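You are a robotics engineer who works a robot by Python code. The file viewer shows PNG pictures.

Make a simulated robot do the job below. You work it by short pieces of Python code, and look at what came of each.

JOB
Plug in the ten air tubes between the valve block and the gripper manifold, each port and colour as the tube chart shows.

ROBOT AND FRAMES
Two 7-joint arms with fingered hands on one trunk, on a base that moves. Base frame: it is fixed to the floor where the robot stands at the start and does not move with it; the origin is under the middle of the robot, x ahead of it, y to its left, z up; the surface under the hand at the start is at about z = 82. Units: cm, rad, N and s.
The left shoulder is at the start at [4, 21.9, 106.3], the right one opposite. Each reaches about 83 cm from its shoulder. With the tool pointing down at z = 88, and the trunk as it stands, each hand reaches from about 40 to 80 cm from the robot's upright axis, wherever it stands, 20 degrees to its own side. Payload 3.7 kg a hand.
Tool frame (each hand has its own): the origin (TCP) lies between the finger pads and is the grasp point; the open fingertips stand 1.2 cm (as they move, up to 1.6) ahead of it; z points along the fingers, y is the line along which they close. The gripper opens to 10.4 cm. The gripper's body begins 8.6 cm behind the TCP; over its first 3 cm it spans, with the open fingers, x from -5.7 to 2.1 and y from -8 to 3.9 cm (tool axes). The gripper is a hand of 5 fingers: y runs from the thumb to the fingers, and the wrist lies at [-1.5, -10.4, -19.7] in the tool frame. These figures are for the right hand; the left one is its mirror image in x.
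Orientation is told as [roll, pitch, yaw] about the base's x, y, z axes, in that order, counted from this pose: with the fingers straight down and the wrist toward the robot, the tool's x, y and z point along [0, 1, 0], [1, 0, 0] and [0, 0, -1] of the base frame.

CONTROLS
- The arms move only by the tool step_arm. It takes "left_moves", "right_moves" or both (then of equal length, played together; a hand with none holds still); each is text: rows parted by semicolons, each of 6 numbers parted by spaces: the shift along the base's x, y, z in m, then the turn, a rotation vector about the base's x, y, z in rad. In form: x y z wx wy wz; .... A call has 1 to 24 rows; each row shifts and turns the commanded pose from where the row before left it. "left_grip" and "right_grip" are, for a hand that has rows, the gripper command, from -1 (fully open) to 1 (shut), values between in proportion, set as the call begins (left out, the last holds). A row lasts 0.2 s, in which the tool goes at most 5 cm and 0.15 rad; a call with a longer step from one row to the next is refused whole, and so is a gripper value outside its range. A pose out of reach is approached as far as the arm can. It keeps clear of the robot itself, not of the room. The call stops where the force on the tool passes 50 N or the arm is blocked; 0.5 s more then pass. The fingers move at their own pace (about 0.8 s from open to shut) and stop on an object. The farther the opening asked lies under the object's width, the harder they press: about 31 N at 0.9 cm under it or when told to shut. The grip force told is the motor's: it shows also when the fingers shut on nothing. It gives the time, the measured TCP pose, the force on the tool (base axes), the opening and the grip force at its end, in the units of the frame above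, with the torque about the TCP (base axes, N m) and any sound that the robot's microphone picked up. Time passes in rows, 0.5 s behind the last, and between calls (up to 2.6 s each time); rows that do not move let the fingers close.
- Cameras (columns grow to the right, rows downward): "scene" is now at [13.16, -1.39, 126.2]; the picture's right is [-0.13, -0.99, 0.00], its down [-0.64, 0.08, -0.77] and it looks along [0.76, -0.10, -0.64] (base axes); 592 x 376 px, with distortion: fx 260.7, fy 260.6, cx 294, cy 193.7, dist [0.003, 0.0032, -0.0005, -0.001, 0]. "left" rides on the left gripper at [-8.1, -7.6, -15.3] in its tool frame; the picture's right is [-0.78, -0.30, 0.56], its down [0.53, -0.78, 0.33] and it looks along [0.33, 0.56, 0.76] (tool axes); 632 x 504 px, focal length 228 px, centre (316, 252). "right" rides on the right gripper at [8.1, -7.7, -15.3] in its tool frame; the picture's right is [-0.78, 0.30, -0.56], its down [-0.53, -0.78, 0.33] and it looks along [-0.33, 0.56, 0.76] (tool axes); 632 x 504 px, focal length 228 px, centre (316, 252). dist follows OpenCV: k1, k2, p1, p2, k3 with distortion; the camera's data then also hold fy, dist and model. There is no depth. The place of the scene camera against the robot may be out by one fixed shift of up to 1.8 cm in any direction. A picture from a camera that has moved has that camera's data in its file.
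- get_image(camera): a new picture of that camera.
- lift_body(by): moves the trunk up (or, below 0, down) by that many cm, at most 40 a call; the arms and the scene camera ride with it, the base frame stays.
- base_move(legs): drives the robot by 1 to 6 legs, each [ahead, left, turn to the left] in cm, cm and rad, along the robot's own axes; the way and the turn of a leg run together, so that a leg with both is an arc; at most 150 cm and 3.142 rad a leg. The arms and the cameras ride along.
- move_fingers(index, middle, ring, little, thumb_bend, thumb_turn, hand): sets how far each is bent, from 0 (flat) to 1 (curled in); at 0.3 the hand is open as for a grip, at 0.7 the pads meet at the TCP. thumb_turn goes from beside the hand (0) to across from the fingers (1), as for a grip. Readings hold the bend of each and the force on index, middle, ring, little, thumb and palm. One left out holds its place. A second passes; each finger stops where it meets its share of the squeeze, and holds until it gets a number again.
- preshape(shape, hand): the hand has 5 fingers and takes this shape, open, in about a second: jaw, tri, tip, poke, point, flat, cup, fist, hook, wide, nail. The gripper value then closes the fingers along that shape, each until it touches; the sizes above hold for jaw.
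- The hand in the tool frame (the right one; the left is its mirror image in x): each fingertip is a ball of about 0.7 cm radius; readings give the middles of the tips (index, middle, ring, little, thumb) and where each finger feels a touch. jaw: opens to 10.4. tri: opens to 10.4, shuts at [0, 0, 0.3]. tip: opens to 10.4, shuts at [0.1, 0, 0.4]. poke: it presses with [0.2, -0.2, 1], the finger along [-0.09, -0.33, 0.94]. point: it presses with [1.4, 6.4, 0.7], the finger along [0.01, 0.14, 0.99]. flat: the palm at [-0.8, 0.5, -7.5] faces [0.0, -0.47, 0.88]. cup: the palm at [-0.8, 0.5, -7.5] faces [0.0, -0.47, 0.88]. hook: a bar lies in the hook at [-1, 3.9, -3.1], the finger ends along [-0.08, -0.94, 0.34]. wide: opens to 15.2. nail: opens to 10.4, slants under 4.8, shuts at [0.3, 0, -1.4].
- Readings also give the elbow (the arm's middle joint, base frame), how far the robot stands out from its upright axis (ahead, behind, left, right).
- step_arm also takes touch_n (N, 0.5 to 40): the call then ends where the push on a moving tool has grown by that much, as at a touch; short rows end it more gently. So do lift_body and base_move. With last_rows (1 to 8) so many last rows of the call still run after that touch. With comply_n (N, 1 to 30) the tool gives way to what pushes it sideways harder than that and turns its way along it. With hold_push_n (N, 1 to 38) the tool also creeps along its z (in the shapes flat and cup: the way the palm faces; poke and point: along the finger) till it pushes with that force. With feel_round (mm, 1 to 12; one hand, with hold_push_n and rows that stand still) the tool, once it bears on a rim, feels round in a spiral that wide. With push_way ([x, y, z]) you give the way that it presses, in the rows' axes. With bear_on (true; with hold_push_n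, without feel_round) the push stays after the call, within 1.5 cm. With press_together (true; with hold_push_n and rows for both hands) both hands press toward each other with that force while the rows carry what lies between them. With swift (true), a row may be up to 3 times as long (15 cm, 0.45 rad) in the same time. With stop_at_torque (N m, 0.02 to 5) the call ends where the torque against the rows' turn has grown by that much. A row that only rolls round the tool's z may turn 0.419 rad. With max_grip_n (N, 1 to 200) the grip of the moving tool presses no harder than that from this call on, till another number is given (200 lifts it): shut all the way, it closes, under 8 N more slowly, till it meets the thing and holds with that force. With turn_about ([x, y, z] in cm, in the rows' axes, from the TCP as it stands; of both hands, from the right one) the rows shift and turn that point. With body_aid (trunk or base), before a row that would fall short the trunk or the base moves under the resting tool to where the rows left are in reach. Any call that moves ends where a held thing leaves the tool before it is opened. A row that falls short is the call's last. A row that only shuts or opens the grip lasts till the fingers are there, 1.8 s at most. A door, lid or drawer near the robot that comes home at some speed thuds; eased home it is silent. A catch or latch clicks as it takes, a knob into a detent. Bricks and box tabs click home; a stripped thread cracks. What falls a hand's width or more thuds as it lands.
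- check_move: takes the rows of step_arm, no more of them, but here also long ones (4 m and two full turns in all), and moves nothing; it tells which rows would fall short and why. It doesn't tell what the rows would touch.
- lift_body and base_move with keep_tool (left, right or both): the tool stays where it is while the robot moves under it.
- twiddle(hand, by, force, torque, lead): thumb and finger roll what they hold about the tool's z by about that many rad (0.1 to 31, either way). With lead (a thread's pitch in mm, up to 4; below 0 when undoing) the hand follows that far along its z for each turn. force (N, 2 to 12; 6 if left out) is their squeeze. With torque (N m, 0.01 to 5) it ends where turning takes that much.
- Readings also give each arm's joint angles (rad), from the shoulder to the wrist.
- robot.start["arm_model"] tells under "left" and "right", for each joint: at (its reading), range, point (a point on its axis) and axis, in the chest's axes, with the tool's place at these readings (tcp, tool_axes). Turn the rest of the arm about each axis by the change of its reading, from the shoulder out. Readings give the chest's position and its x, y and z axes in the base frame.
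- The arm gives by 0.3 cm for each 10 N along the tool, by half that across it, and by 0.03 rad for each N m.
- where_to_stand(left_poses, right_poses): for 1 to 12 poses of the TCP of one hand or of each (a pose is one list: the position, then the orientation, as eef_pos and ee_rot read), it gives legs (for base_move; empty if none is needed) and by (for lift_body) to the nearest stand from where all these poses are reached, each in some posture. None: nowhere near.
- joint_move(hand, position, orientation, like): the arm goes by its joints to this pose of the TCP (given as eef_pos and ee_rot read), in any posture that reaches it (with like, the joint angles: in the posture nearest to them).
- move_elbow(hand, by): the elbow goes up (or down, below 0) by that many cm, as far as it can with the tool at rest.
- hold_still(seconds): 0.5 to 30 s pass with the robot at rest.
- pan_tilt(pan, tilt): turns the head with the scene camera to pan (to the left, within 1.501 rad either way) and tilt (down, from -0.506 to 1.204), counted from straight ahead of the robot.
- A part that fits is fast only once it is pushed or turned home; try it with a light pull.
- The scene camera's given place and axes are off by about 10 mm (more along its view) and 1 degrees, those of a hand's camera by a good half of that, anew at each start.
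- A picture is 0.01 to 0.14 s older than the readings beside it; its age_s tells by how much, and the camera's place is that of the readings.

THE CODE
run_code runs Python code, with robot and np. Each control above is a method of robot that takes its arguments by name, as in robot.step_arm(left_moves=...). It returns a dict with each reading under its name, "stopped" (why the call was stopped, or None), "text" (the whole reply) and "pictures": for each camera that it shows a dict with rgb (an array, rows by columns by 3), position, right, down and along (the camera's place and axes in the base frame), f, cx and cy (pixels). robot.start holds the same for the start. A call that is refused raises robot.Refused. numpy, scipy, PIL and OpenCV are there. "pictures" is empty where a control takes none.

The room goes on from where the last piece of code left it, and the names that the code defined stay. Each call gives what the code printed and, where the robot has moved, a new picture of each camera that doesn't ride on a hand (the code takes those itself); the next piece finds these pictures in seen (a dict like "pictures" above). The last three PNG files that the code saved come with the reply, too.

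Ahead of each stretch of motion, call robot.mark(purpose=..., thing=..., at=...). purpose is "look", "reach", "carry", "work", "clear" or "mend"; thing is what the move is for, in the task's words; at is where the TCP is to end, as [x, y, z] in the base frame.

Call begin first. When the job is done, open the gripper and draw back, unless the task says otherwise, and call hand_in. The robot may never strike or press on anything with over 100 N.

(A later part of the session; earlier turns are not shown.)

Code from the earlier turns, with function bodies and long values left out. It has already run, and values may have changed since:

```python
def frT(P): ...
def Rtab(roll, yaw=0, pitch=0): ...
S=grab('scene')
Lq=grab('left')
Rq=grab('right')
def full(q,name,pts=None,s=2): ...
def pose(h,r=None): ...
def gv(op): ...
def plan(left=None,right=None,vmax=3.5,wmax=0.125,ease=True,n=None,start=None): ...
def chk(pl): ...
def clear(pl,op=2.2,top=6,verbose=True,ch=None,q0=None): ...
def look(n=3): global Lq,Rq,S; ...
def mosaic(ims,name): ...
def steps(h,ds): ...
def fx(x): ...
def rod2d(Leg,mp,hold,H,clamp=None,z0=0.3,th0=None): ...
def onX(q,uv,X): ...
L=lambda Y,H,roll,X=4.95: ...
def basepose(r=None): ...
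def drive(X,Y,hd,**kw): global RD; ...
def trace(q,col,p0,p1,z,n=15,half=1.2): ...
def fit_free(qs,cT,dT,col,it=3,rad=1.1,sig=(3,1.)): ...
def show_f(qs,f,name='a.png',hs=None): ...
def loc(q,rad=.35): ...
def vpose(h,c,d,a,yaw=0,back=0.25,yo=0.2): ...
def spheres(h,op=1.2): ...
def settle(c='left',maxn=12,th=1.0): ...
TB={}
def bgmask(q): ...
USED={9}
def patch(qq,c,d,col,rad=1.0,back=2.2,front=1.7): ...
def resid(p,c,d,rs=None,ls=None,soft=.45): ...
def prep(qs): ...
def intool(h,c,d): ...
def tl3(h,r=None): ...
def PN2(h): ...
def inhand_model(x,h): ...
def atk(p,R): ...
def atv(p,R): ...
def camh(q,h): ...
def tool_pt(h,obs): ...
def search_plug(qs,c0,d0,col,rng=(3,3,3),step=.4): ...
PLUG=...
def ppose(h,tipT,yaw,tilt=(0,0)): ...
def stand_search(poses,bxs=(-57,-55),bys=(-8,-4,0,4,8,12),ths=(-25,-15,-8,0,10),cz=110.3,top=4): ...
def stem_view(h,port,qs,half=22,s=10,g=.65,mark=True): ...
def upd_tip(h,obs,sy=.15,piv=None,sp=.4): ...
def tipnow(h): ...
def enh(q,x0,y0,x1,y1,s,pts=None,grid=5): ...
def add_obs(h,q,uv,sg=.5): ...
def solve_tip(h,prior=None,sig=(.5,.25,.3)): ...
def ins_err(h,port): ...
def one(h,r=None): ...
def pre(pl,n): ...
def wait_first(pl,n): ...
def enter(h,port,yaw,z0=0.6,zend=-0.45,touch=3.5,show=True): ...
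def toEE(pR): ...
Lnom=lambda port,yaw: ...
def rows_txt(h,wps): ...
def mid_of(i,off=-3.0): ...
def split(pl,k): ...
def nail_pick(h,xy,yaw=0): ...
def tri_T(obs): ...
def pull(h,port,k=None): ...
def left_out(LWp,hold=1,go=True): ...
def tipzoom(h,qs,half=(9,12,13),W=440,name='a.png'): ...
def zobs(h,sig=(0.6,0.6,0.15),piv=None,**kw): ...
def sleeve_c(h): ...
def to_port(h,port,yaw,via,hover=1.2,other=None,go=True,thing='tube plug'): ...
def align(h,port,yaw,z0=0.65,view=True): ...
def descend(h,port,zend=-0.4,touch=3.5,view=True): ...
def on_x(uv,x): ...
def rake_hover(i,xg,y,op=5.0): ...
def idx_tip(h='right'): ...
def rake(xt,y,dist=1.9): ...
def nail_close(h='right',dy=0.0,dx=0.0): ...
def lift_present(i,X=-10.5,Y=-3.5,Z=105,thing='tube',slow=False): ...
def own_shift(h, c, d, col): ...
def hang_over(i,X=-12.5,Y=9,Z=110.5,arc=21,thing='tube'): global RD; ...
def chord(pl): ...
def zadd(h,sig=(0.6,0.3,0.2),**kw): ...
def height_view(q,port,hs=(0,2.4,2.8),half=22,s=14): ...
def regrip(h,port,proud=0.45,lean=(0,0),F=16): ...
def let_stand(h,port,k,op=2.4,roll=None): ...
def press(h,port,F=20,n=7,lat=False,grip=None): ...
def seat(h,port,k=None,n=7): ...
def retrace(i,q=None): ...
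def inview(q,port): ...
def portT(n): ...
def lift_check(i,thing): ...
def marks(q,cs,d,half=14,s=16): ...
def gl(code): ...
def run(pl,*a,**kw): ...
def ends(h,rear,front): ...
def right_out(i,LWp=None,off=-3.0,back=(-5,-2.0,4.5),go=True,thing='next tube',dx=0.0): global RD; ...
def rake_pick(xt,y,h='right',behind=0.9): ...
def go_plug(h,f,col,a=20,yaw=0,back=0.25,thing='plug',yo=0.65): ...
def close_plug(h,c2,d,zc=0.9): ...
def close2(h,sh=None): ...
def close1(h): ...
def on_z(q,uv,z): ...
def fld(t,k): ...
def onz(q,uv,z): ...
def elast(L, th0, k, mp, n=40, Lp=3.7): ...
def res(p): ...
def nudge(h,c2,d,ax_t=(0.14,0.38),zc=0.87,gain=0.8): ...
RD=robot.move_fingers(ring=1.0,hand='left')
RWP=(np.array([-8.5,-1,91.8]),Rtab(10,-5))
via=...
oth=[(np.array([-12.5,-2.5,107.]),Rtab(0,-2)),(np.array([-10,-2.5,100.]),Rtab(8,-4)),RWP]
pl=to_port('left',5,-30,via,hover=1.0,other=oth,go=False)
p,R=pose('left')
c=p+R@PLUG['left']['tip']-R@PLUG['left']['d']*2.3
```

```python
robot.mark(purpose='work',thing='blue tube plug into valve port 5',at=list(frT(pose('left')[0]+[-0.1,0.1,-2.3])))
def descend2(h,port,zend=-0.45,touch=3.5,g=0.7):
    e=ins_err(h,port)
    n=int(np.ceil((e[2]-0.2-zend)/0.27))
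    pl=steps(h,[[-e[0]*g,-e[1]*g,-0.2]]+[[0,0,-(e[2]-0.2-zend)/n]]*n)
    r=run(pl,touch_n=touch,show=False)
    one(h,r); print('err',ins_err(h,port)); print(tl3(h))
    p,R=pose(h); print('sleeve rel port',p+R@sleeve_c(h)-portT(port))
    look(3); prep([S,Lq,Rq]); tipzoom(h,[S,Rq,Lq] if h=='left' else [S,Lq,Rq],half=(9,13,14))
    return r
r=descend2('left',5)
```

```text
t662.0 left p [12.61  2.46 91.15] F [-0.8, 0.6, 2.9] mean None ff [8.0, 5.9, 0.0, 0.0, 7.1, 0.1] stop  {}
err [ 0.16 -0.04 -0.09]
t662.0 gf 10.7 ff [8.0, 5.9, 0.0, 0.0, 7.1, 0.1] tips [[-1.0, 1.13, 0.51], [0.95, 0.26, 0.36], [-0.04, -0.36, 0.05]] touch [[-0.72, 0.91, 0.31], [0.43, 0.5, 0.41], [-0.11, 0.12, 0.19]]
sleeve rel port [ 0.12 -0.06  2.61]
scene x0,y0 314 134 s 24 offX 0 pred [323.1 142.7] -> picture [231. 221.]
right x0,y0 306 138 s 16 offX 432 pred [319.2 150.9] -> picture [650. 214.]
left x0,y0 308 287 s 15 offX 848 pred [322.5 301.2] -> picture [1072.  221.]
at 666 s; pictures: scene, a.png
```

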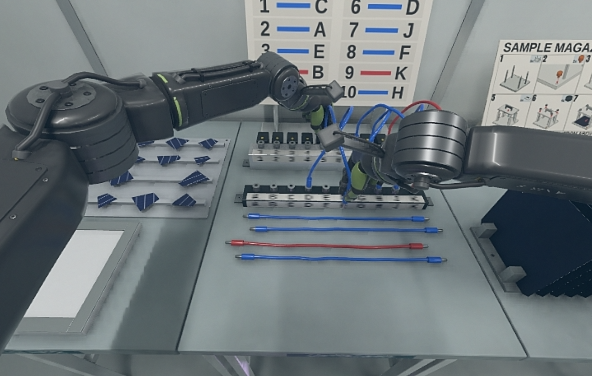

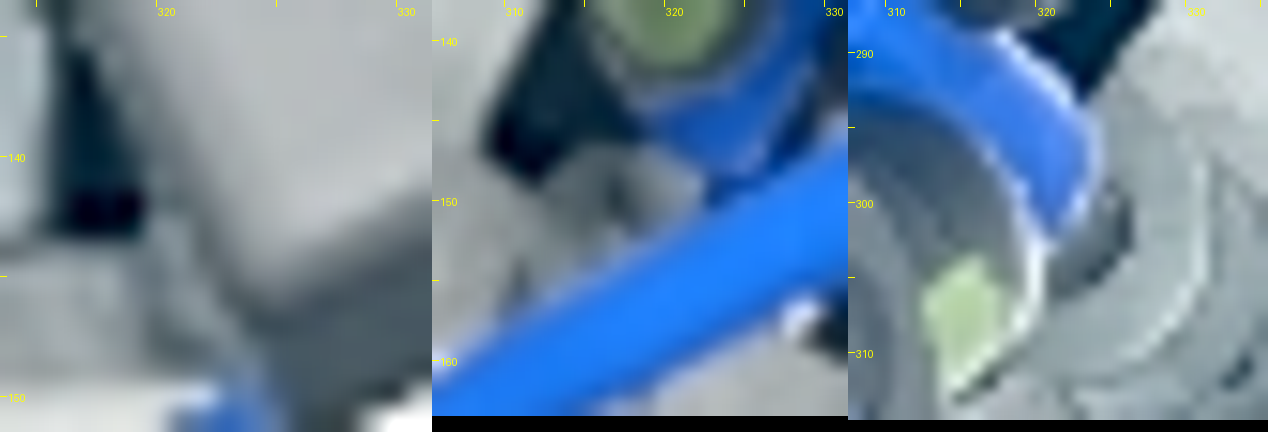

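```python
ok=seat('left',5); print(ok)
```

```text
t670.5 left p [12.48  2.48 89.4 ] F [-4.3, 1.1, 12.0] mean [-2.27, 1.28, 10.05] ff [8.6, 5.7, 0.1, 0.0, 13.7, 0.1] stop  {}
err [ 0.04 -0.03 -1.84]
t670.5 gf 13.6 ff [8.6, 5.7, 0.1, 0.0, 13.7, 0.1] tips [[-1.15, 1.17, 0.58], [0.9, 0.18, 0.26], [-0.04, -0.36, 0.05]] touch [[-0.71, 0.87, 0.42], [0.39, 0.53, 0.17], [-0.05, 0.0, 0.42]]
False
at 674 s; pictures: scene, a.png
```

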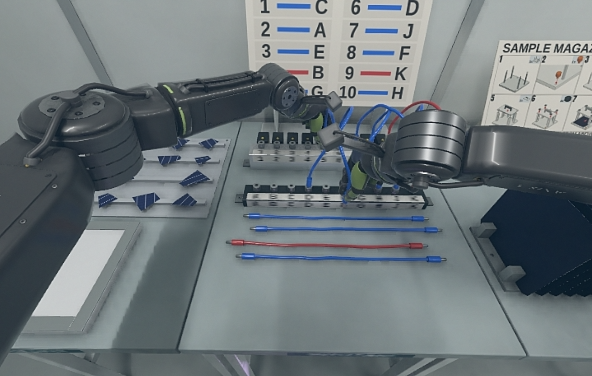

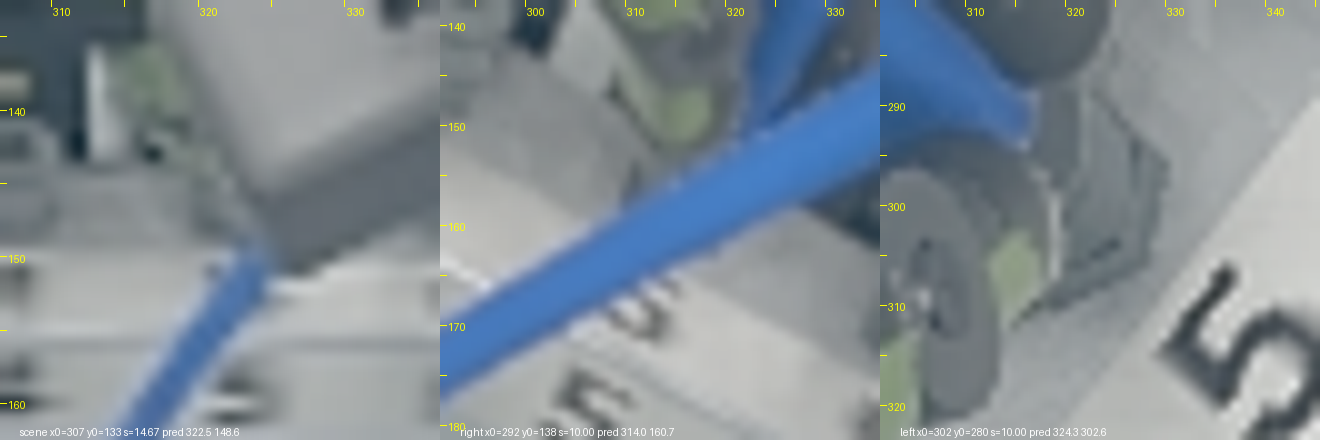

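```python
let_stand('left',5,11,roll=-8)
```

```text
t674.9 left p [12.46  2.51 89.45] F [-2.8, 1.0, 2.0] mean None ff [6.8, 5.4, 0.0, 0.0, 7.1, 0.1] stop  {}
t677.4 left p [13.    2.03 91.4 ] F [-0.4, 0.0, -0.5] mean None ff [0.1, 0.0, 0.0, 0.1, 0.1, 0.0] stop  {}
t677.4 gf 0.0 ff [0.1, 0.0, 0.0, 0.1, 0.1, 0.0] tips [[-0.95, 1.9, 0.42], [0.96, 1.93, 0.34], [-0.04, -2.04, 0.3]] touch []
at 681 s; pictures: scene, a.png
```

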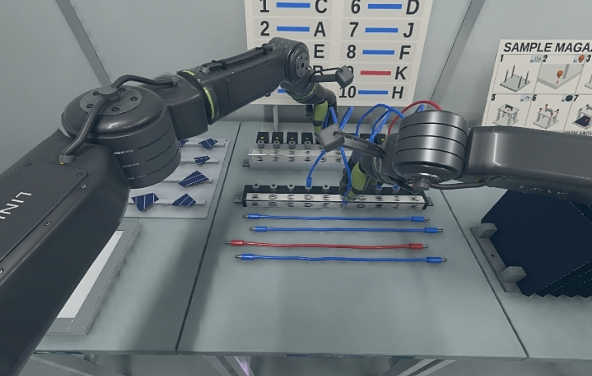

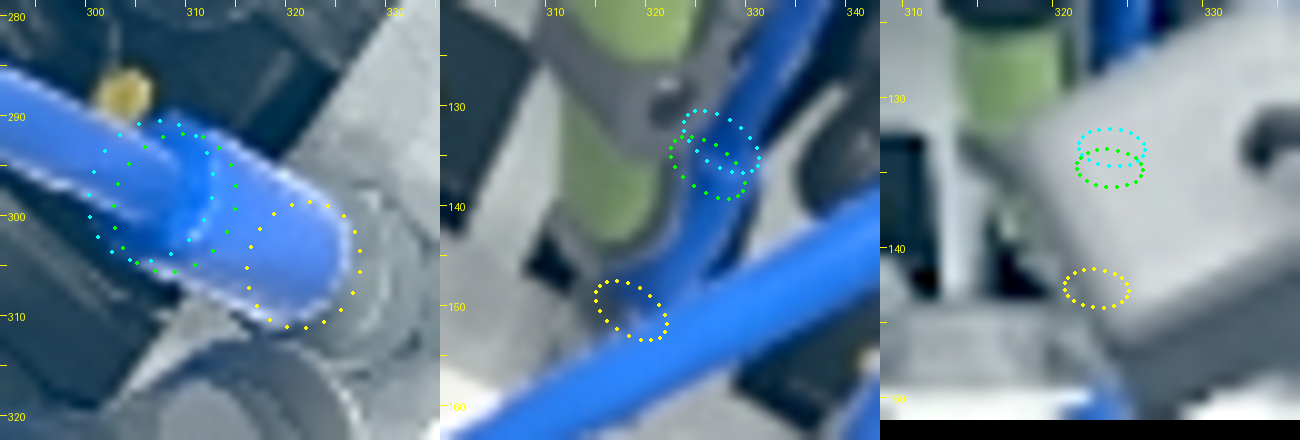

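```python
regrip('left',5,0.42,(0,0),F=14)
robot.mark(purpose='work',thing='blue tube plug into valve port 5',at=list(frT(pose('left')[0]+[0,0,-0.6])))
ok=seat('left',5); print(ok)
```

```text
shift [-0.19  0.11 -0.37]
res [0.04 0.03 0.02]
t686.1 left p [12.83  2.23 91.14] F [0.8, -0.1, -0.3] mean [0.68, -0.37, 0.23] ff [4.4, 8.4, 0.1, 0.0, 7.8, 0.1] stop  {}
t686.1 gf 10.2 ff [4.4, 8.4, 0.1, 0.0, 7.8, 0.1] tips [[-0.78, 0.14, 0.3], [0.92, 1.0, 0.46], [0.03, -0.83, 0.27]] touch [[-0.5, 0.44, -0.21], [0.64, 0.65, 0.82], [-0.02, -0.23, 0.26]]
{'tip': array([0.36, 0.25, 3.35]), 'd': array([ 0.14, -0.  ,  0.99]), 'piv': array([0.1 , 0.35, 0.29])}
t688.1 left p [12.85  2.37 90.14] F [-2.2, 1.6, 16.4] mean [-0.47, 1.23, 13.5] ff [11.2, 15.8, 0.0, 0.0, 15.7, 0.1] stop  {'heard': 'snap'}
err [ 0.05  0.13 -1.58]
t688.1 gf 14.1 ff [11.2, 15.8, 0.0, 0.0, 15.7, 0.1] tips [[-0.73, 0.23, 0.13], [0.94, 1.01, 0.43], [-0.03, -0.73, 0.17]] touch [[-0.5, 0.35, -0.02], [0.42, 0.75, 0.79], [-0.15, -0.19, 0.24]]
t689.5 left p [12.83  2.3  90.72] F [-0.4, 0.8, -11.2] mean [-0.76, 0.59, -9.39] ff [8.2, 12.9, 0.0, 0.1, 10.4, 0.1] stop  {}
dz 1.95 rose 0.58
t689.5 gf 13.6 ff [8.2, 12.9, 0.0, 0.1, 10.4, 0.1] tips [[-0.81, 0.23, 0.36], [0.87, 1.05, 0.68], [-0.03, -0.61, 0.19]] touch [[-0.49, 0.38, 0.01], [0.64, 0.82, 0.81], [0.04, -0.04, 0.32]]
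True
at 691 s; pictures: scene, a.png
```

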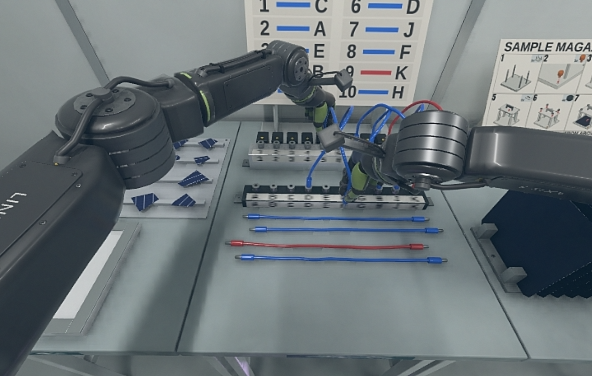

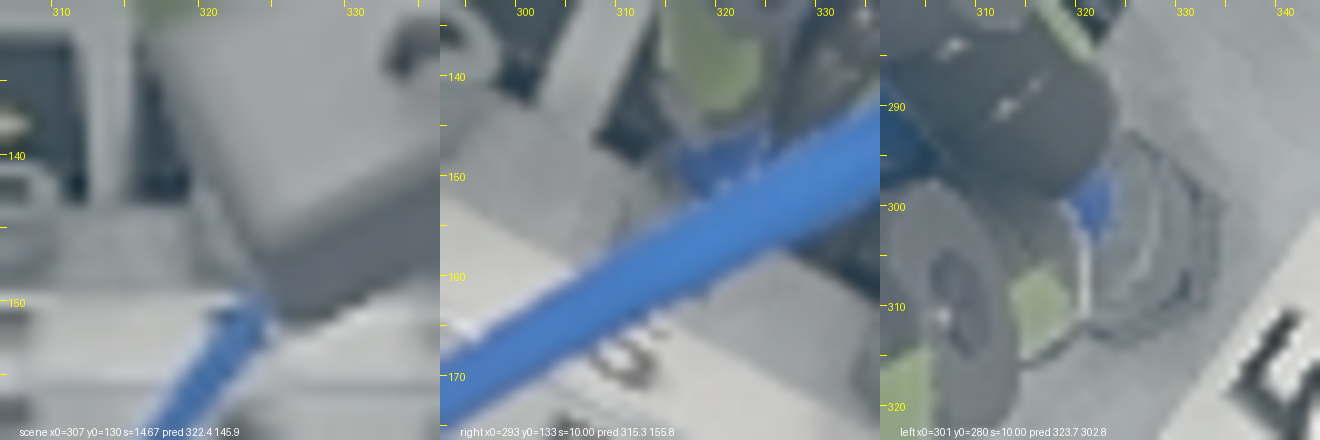

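```python
VP=(np.array([-8,20,93.5]),Rtab(-6,-28))
pl=left_out(VP,go=False); o=clear(pl,op=4,verbose=False)
if o[0]['LR'][0]>3:
    r=left_out(VP)
    look(3); prep([S,Lq,Rq]); tipzoom('right',[S,Lq,Rq],half=(9,16,13)); full(Lq,'b.png',s=2); print(PLUG['right'], sleeve_c('right'))
```

```text
rows 12 [((1.4, 'itip', 0), ('l', 'vports')), ((1.6, 'mdip', 0), ('l', 'sol')), ((2.6, 'ttip', 0), ('l', 'valve'))] LR (7.1, 'cam/cam', 9) {'left': array([0.  , 0.45]), 'right': array([0.  , 0.48])}
rows 12 [((1.4, 'itip', 0), ('l', 'vports')), ((1.6, 'mdip', 0), ('l', 'sol')), ((2.6, 'ttip', 0), ('l', 'valve'))] LR (7.1, 'cam/cam', 9) {'left': array([0.  , 0.45]), 'right': array([0.  , 0.48])}
t696.0 left p [-8.2  20.03 93.97] F [-0.7, 0.1, 0.7] mean None ff [0.0, 0.1, 0.0, 0.1, 0.0, 0.0] stop  {}
t696.0 gf 10.4 ff [9.1, 6.3, 0.0, 0.1, 6.1, 0.0] tips [[1.02, 1.06, 0.48], [-0.89, 0.15, 0.32], [0.14, -0.42, 0.11]] touch [[0.61, 0.94, 0.4], [-0.35, 0.44, 0.41], [0.12, 0.13, 0.21]]
scene x0,y0 336 197 s 24 offX 0 pred [344.6 206.3] -> picture [217. 234.]
left x0,y0 449 121 s 13 offX 432 pred [464.9 137.1] -> picture [645. 216.]
right x0,y0 284 287 s 16 offX 848 pred [297.1 300.2] -> picture [1066.  219.]
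{'tip': array([-0.26, -0.25,  3.12]), 'd': array([-0.13, -0.31,  0.94]), 'piv': array([0.12, 0.63, 0.43])} [0.14 0.68 0.34]
at 696 s; pictures: scene, a.png, b.png
```

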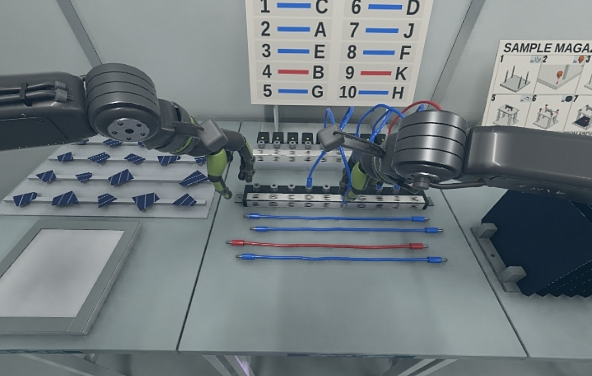

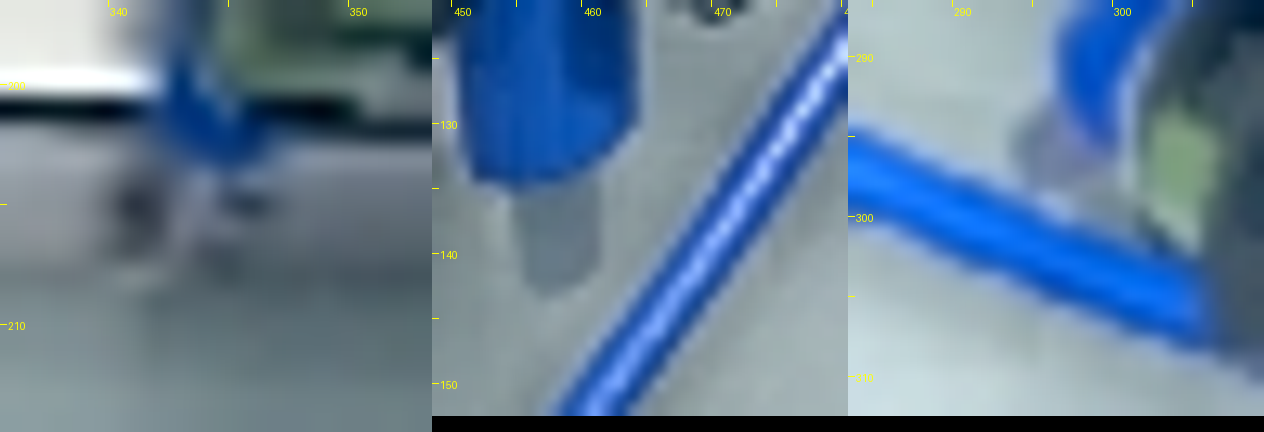

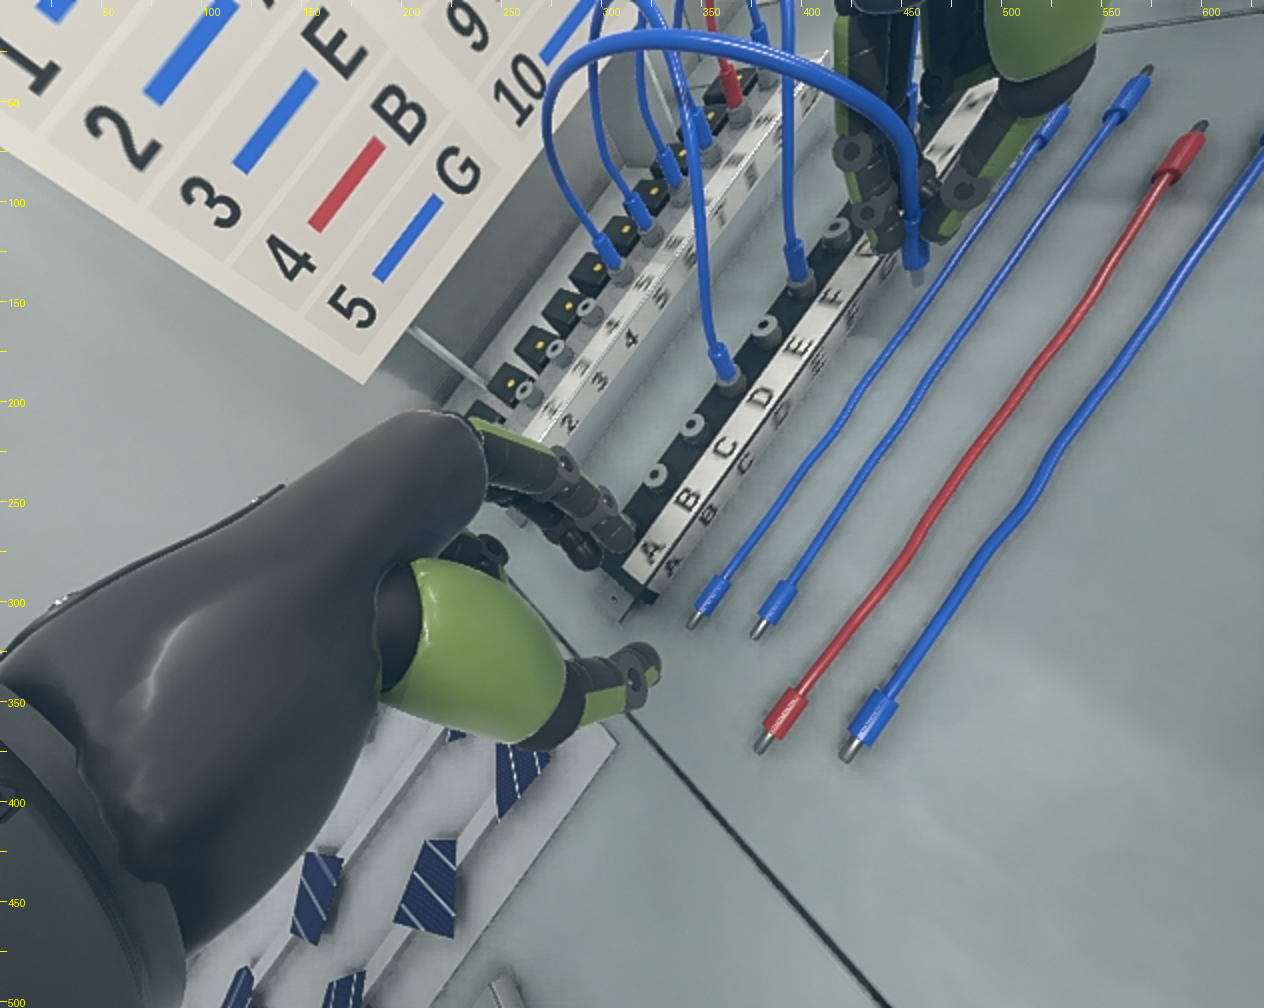

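```python
zobs('right',sig=(0.6,0.6,0.3),scene=(205,212,0.9),left=(558,255,0.4),right=(1058,142,0.4)); print(PLUG['right'])
p,R=pose('right'); dW=R@PLUG['right']['d']; c=p+R@PLUG['right']['tip']-dW*2.3; print(dW)
mosaic([marks(Lq,[c],dW,24,9),marks(Rq,[c],dW,22,10)],'a.png')
PG=portT('G')
via=[ppose('right',PG+[-6,1.2,2.8],-12),ppose('right',PG+[-2.4,0,2.2],-17)]
pl=to_port('right','G',-18,via,hover=0.85,go=False)
```

```text
right tip [-0.31  0.37  3.61] sd [0.06 0.05 0.08] d [-0.13 -0.09  0.99] res [-0.2  0.2  0.1 -0.4 -0.3 -0.1 -0.1  1.   1.7] | world [-8.08 -0.75 88.27]
{'tip': array([-0.31,  0.37,  3.61]), 'd': array([-0.13, -0.09,  0.99]), 'piv': array([0.14, 0.68, 0.34])}
[-0.09  0.05 -0.99]
pose [-0.73 -5.95 90.2 ] [  7.67  -5.38 -18.36]
rows 5 [((3.3, 'ttip', 5), ('r', 'mports')), ((4.4, 'ttip', 5), ('r', 'man')), ((7.3, 'elbow', 0), ('r', 'stack'))] LR (8.7, 'cam/cam', 0) {'left': array([0.  , 0.45]), 'right': array([0.  , 0.46])}
at 696 s; pictures: scene, a.png
```

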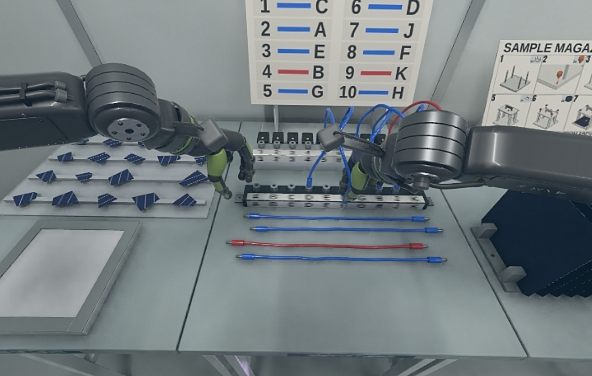

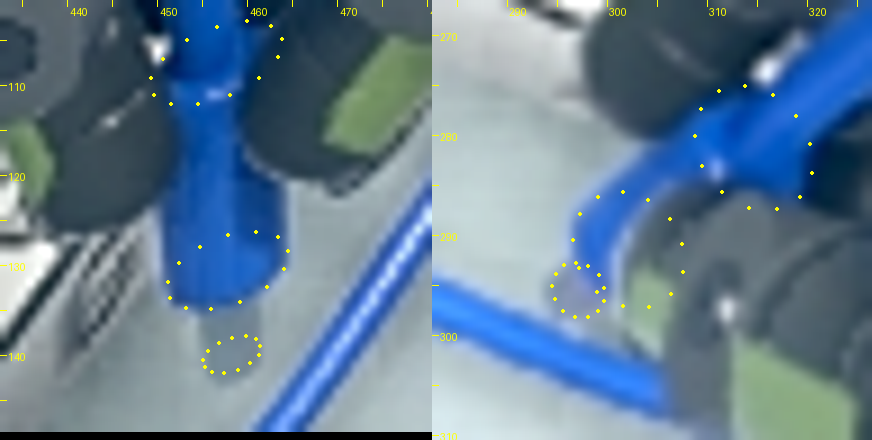

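```python
via=[ppose('right',PG+[-6,1.2,2.8],-9),ppose('right',PG+[-2.4,0,2.2],-12)]
r=to_port('right','G',-12,via,hover=0.85,thing='blue tube plug'); full(Lq,'b.png',s=2)
```

```text
pose [-0.73 -6.02 90.2 ] [  7.67  -5.38 -12.36]
rows 5 [((3.3, 'ttip', 5), ('r', 'mports')), ((4.4, 'ttip', 5), ('r', 'man')), ((7.1, 'fa3', 5), ('r', 'stack'))] LR (8.7, 'cam/cam', 0) {'left': array([0.  , 0.45]), 'right': array([0.  , 0.46])}
t697.4 right p [-0.71 -5.92 90.16] F [-1.5, -0.1, 0.0] mean None ff [8.8, 6.0, 0.0, 0.1, 6.1, 0.0] stop  {}
t697.4 gf 0.0 ff [0.1, 0.0, 0.0, 0.2, 0.0, 0.0] tips [[-0.78, 2.45, 0.39], [0.9, 2.54, 0.4], [0.04, -2.64, 0.41]] touch []
t697.4 gf 10.3 ff [8.8, 6.0, 0.0, 0.1, 6.1, 0.0] tips [[1.02, 1.06, 0.48], [-0.87, 0.06, 0.43], [0.14, -0.42, 0.11]] touch [[0.61, 0.92, 0.37], [-0.39, 0.54, 0.41], [0.08, 0.15, 0.08]]
err [0.01 0.11 0.81]
scene x0,y0 352 175 s 24 offX 0 pred [361.1 183.8] -> picture [231. 222.]
left x0,y0 403 96 s 18 offX 432 pred [415.2 108.1] -> picture [661. 227.]
right x0,y0 284 282 s 16 offX 864 pred [296.6 295.4] -> picture [1073.  222.]
at 697 s; pictures: scene, a.png, b.png
```

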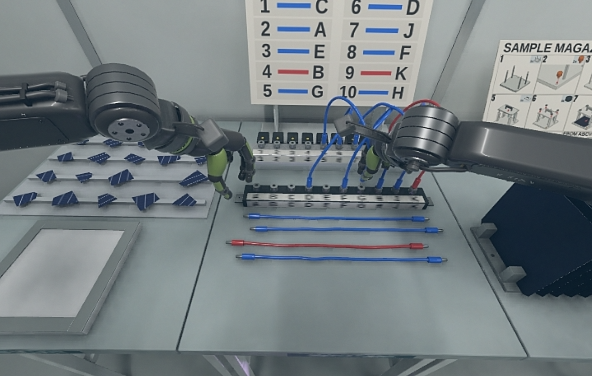

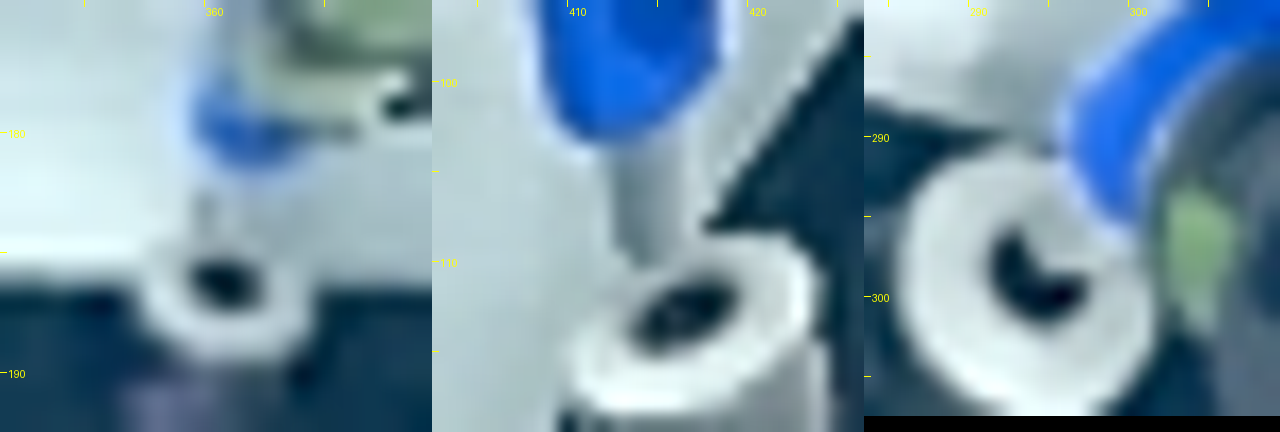

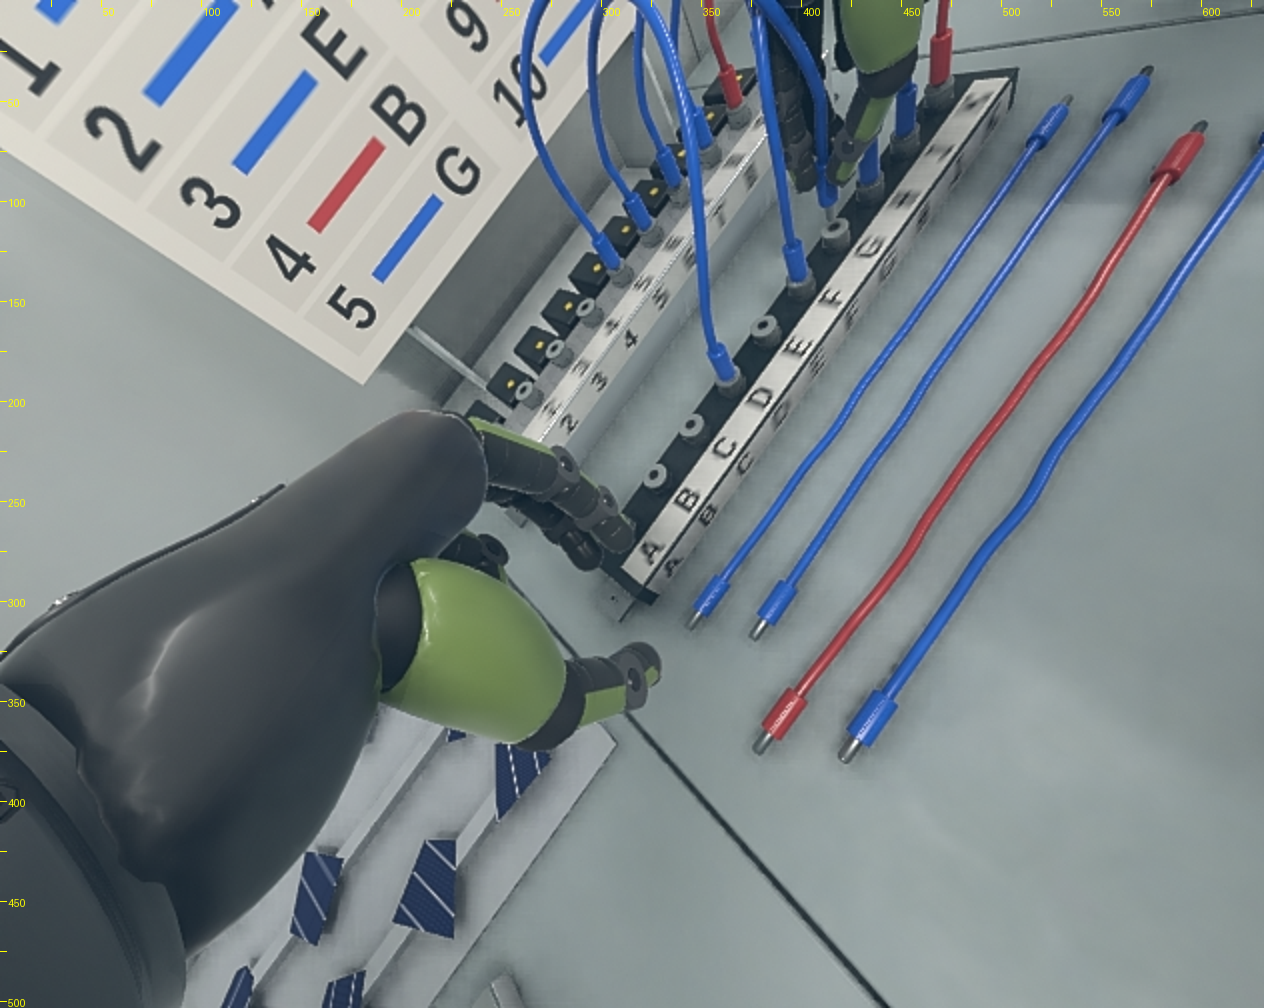

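```python
zobs('right',sig=(0.3,0.3,0.12),scene=(228,218,0.7),left=(652,232,0.4),right=(1072,226,0.35)); print(ins_err('right','G'))
robot.mark(purpose='work',thing='blue tube plug into manifold port G',at=list(frT(pose('right')[0]+[0,0,-2.0])))
r=descend2('right','G')
```

```text
right tip [-0.39  0.43  3.7 ] sd [0.05 0.05 0.08] d [-0.15 -0.08  0.99] res [ 0.6  0.5  1.7 -0.6 -0.8 -1.2 -0.3  0.2  0.7] | world [ 0.06 -5.98 86.5 ]
[0.06 0.02 0.72]
t698.8 right p [-0.76 -6.05 89.14] F [-0.1, -0.3, 2.8] mean None ff [9.0, 6.7, 0.0, 0.0, 6.3, 0.0] stop  {}
err [ 0.03 -0.11 -0.3 ]
t698.8 gf 11.0 ff [9.0, 6.7, 0.0, 0.0, 6.3, 0.0] tips [[1.02, 1.06, 0.48], [-0.91, 0.1, 0.29], [0.14, -0.42, 0.11]] touch [[0.7, 0.92, 0.41], [-0.43, 0.48, 0.4], [0.1, 0.12, 0.22]]
sleeve rel port [-0.04 -0.02  3.11]
scene x0,y0 352 178 s 24 offX 0 pred [361.1 187.2] -> picture [231. 234.]
left x0,y0 404 101 s 16 offX 432 pred [417.3 114.3] -> picture [652. 220.]
right x0,y0 283 281 s 15 offX 848 pred [297.1 295.2] -> picture [1067.  221.]
at 699 s; pictures: scene, a.png
```

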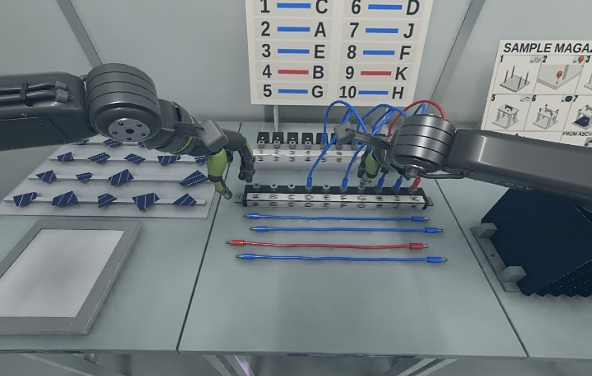

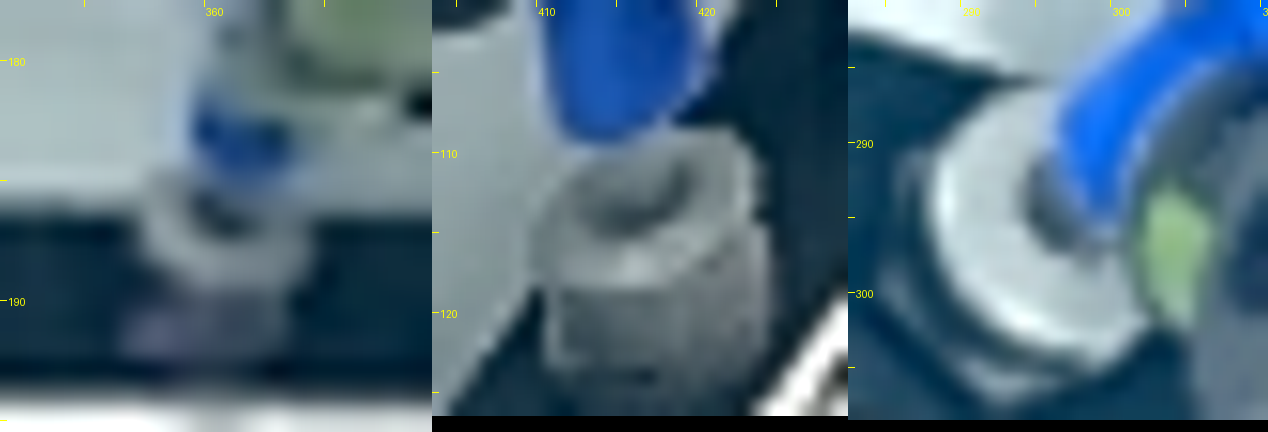

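```python
ok=seat('right','G',k=15); print(ok)
```

```text
t700.5 right p [-0.67 -6.01 87.59] F [-2.5, 0.0, 11.4] mean [-1.29, -0.84, 10.18] ff [7.1, 6.8, 0.0, 0.2, 7.3, 0.0] stop  {'heard': 'snap'}
err [ 0.16 -0.07 -1.84]
t700.5 gf 10.6 ff [7.1, 6.8, 0.0, 0.2, 7.3, 0.0] tips [[1.11, 1.15, 0.52], [-0.91, 0.1, 0.29], [0.11, -0.33, 0.09]] touch [[0.72, 0.87, 0.37], [-0.4, 0.55, 0.54], [0.15, 0.17, 0.23]]
t701.8 right p [-0.77 -5.95 87.71] F [-0.6, -0.7, -3.7] mean [-0.43, -0.32, -2.37] ff [6.5, 6.1, 0.0, 0.0, 4.8, 0.1] stop  {}
dz 1.09 rose 0.12
t701.8 gf 8.7 ff [6.5, 6.1, 0.0, 0.0, 4.8, 0.1] tips [[1.06, 1.27, 0.59], [-0.88, 0.25, 0.46], [0.11, -0.33, 0.09]] touch [[0.66, 1.06, 0.49], [-0.42, 0.63, 0.46], [0.1, 0.24, 0.28]]
True
at 702 s; pictures: scene, a.png
```

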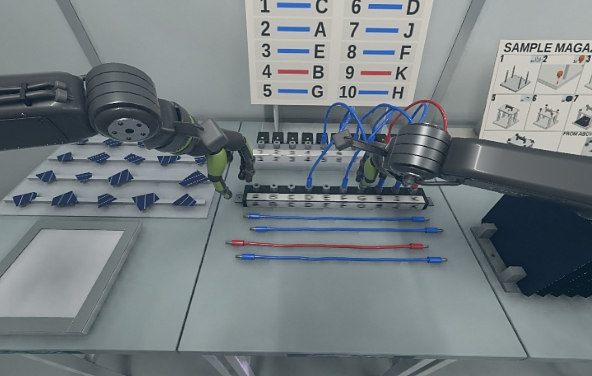

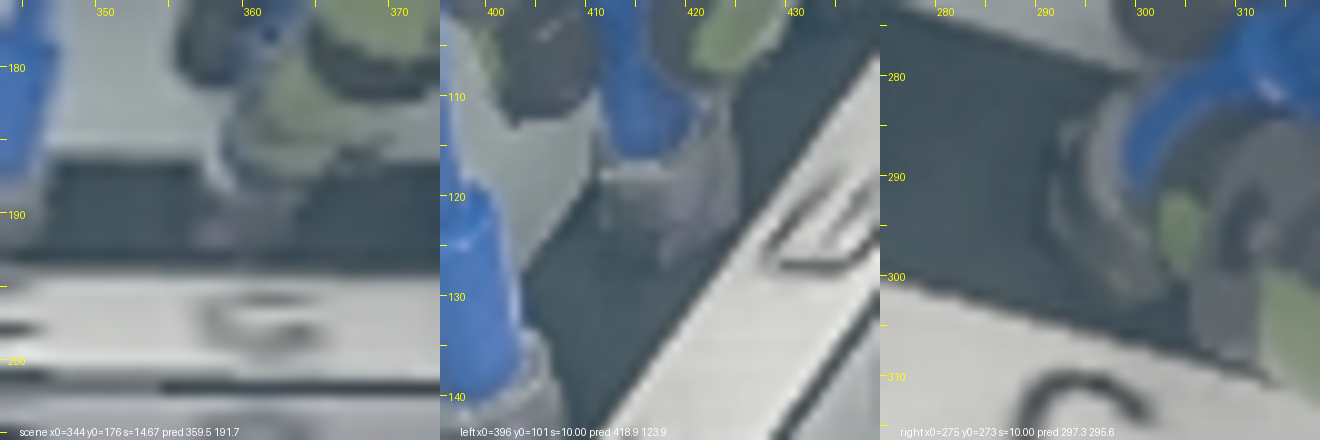

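```python
r=run(steps('right',[[0,0,0.15],[0,0,0.15],[0,0,0],[0,0,0]]),show=False); one('right',r)
USED.add(0)
for i in (4,3,2,1):
    T=retrace(i); print(i,mid_of(i,0),TB[i]['L'][0],TB[i]['R'][0])
LW2=(np.array([-9.5,28,93.5]),Rtab(-8,-8))
m3=mid_of(3,-3); off4=m3[1]-mid_of(4,0)[1]; print(m3,off4)
pl=right_out(4,LWp=LW2,off=off4,back=(-5,-1,4.5),go=False,dx=-1.85)
```

```text
t702.7 right p [-0.88 -5.95 87.93] F [-0.7, -1.5, -7.4] mean [-0.79, -0.42, -7.27] ff [5.6, 5.3, 0.1, 0.1, 4.3, 0.0] stop  {}
4 [-16.49   0.01] [-16.5   18.06  82.58] [-16.51 -18.05  82.58]
3 [-13.62   2.55] [-13.35  20.54  82.58] [-13.45 -15.44  82.58]
2 [-9.47 -1.91] [-9.89 16.12 82.58] [ -9.49 -19.94  82.58]
1 [-6.49  0.01] [-6.46 18.07 82.58] [ -6.48 -18.05  82.58]
[-13.7   -0.45] -0.4527234921159158
rows 9 [((1.4, 'itip', 0), ('r', 'mports')), ((2.1, 'ttip', 0), ('r', 'man')), ((3.7, 'tip2', 9), ('r', 'table')), ((5.1, 'fa3', 0), ('r', 'stack'))] LR (11.8, 'cam/cam', 6) {'left': array([0.  , 0.31]), 'right': array([0.  , 0.18])}
at 703 s; pictures: scene
```

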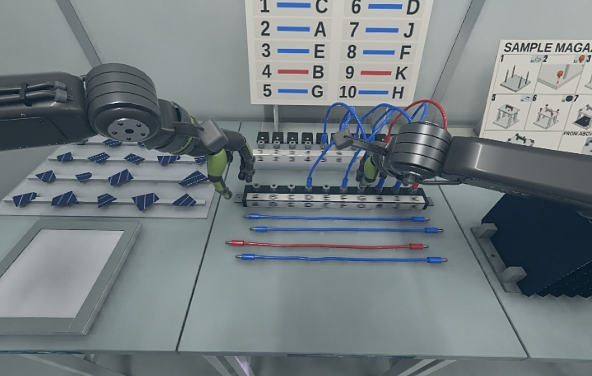

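```python
T=right_out(4,LWp=LW2,off=off4,back=(-5,-0.5,4.5),dx=-1.85,thing='front blue tube, to make room beside the red one')
print(pose('right')[0],RD['right_opening'],RD['right_fingertips'])
mosaic([height_view(Lq,'G',s=10),height_view(Lq,5,s=10),height_view(S,'G',half=14,s=15)],'b.png')
```

```text
rows 9 [((1.4, 'itip', 0), ('r', 'mports')), ((2.1, 'ttip', 0), ('r', 'man')), ((3.7, 'tip2', 9), ('r', 'table')), ((5.1, 'fa3', 0), ('r', 'stack'))] LR (11.6, 'cam/cam', 6) {'left': array([0.  , 0.31]), 'right': array([0.  , 0.18])}
t706.9 right p [-18.27  -0.86  86.1 ] F [0.2, 0.2, 0.1] mean None ff [0.0, 0.1, 0.1, 0.1, 0.0, 0.1] stop  {}
[-16.5   -0.45] [-16.6  -16.5  -16.47 -16.51 -16.52 -16.54 -16.59] loc [-0.08 -0.06 -0.03] 15
neighbour [-13.6  -13.63 -13.67 -13.7  -13.71 -13.7  -13.73]
[-18.27  -0.83  86.12] 9.25 [[0.16, 5.78, 0.2], [-0.83, -0.4, -4.36], [-2.45, -0.66, -5.47], [-3.59, -0.79, -6.2], [-0.05, -5.76, 0.25]]
at 710 s; pictures: scene, a.png, b.png
```

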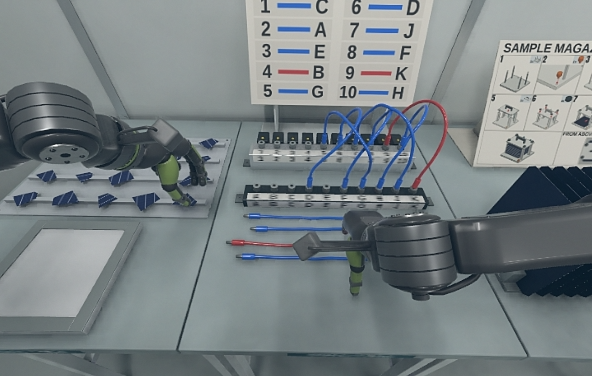

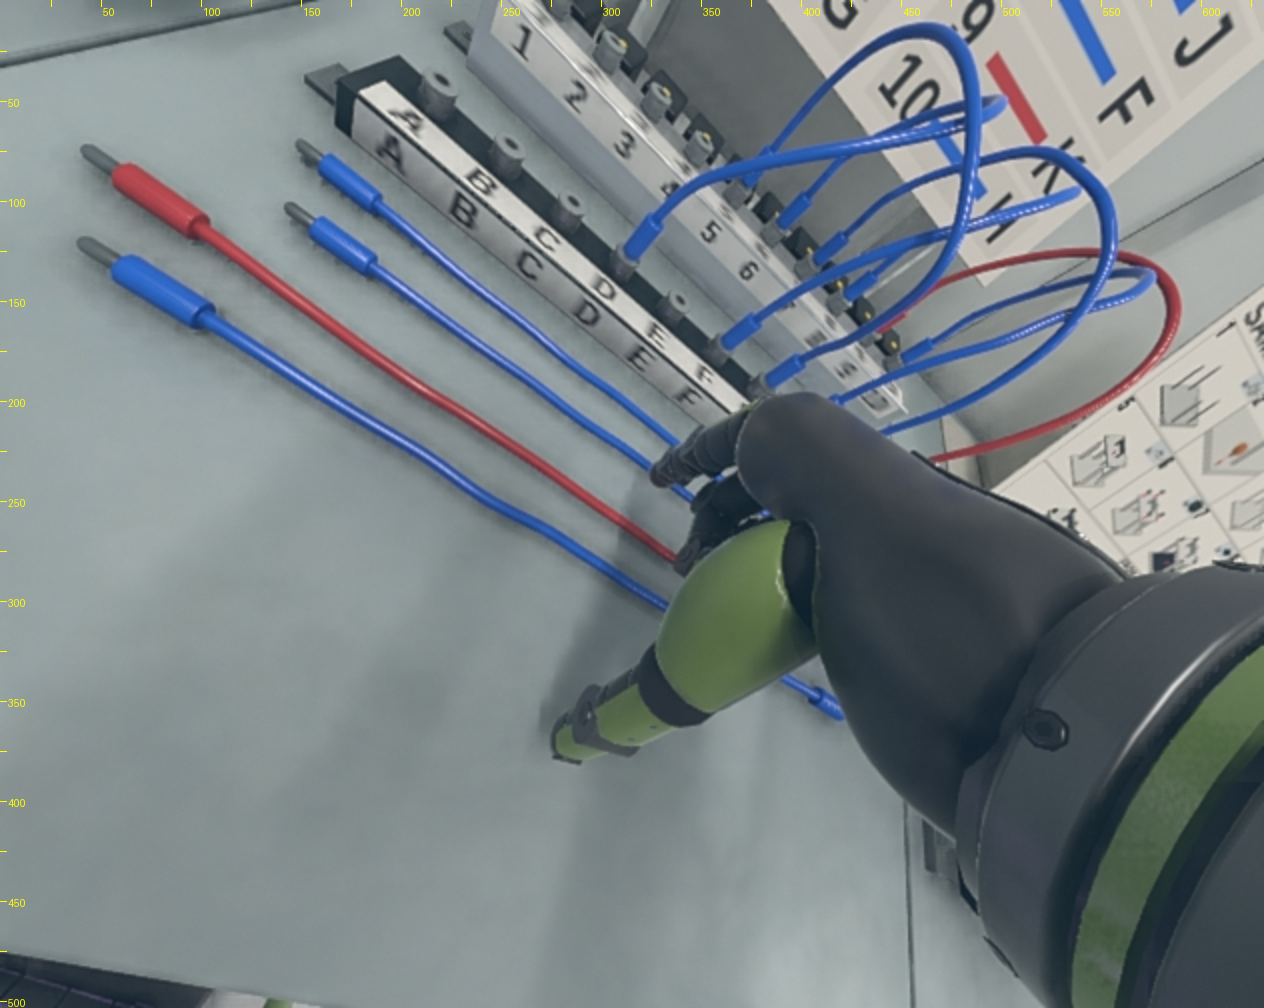

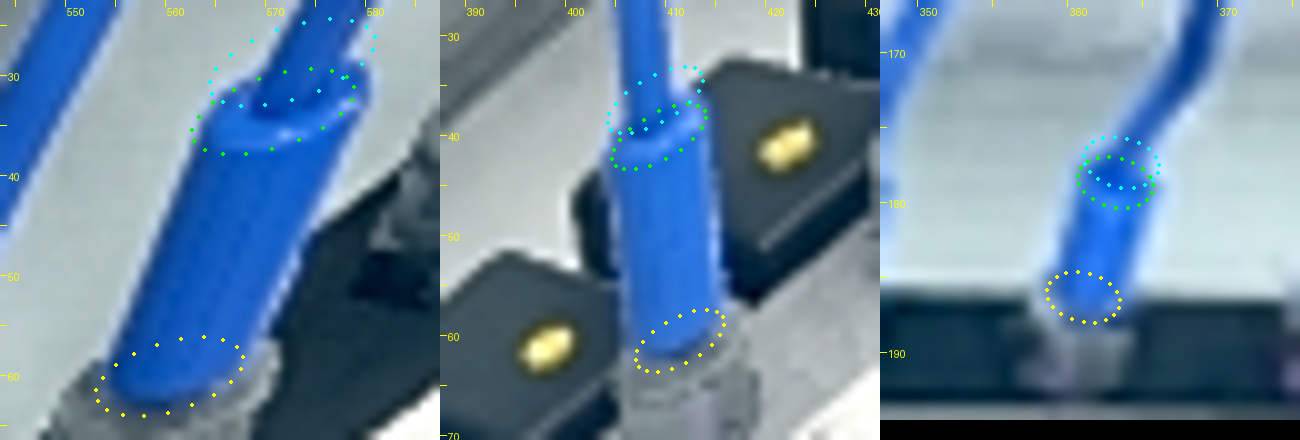

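```python
def rake(xt,y,dist,h='right',behind=1.3,thing='tube'):
    R=Rtab(0)
    tgt=np.array([xt+behind,y,83.9]); a=(tgt-R@np.array([0.1,3.2,-1.25]),R)
    p,_=pose(h)
    r=run(plan(**{h:[((p+a[0])/2*[1,1,0]+[0,0,p[2]-1.2],R),a]},n=5),show=False,**{h+'_grip':gv(5.0)})
    e=tgt-idx_tip(h); print('op',r[h+'_opening'],r[h+'_fingertips'][0],'err',e)
    if abs(r[h+'_opening']-5)>0.4: e=a[0]-pose(h)[0]
    r=run(steps(h,[[e[0]*.8,e[1]*.8,e[2]-0.4],[0,0,-0.3],[0,0,-0.25],[0,0,-0.2]]),touch_n=2,show=False); one(h,r); print('idx',idx_tip(h),r[h+'_opening'])
    z=idx_tip(h)[2]
    if z>83.05: return False
    robot.mark(purpose='work',thing=thing+', nudged aside',at=list(frT(pose(h)[0]+[-(dist+behind-1),0,0])))
    D=dist+behind-1.0; n=int(np.ceil(D/0.9)); dz=82.84-z
    r=run(steps(h,[[-D/n,0,dz]]+[[-D/n,0,0]]*(n-1)),show=False); one(h,r); print('idx',idx_tip(h),r[h+'_opening'])
    return True
print(rake(-16.52,-0.45,2.8,thing='front blue tube'))
look(2); prep([S,Lq,Rq]); full(Rq,'a.png',s=2)
print(trace(Rq,'b',[-19,3.5],[-19,-2.5],82.33,n=7,half=2.0)); print(trace(Rq,'r',[-13.7,3.5],[-13.7,-2.5],82.33,n=7))
```

```text
op 5.26 [0.07, 3.01, -1.09] err [ 0.21 -0.07  0.29]
t714.8 right p [-18.3   -0.67  81.62] F [-0.2, -0.3, 0.9] mean None ff [0.1, 0.1, 0.0, 0.0, 0.0, 0.0] stop  {}
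idx [-15.06  -0.69  82.81] 5.02
t716.1 right p [-21.49  -0.63  81.62] F [0.2, -0.5, 0.3] mean None ff [0.0, 0.0, 0.0, 0.0, 0.1, 0.0] stop  {}
idx [-18.26  -0.65  82.81] 5.02
True
[[-18.78   3.5 ]
 [-18.79   2.5 ]
 [-18.83   1.5 ]
 [-18.93   0.5 ]
 [-18.8   -0.5 ]
 [-18.73  -1.5 ]
 [-19.16  -2.5 ]]
[[-13.59   3.5 ]
 [-13.62   2.5 ]
 [-13.65   1.5 ]
 [-13.68   0.5 ]
 [-13.69  -0.5 ]]
at 716 s; pictures: scene, a.png
```

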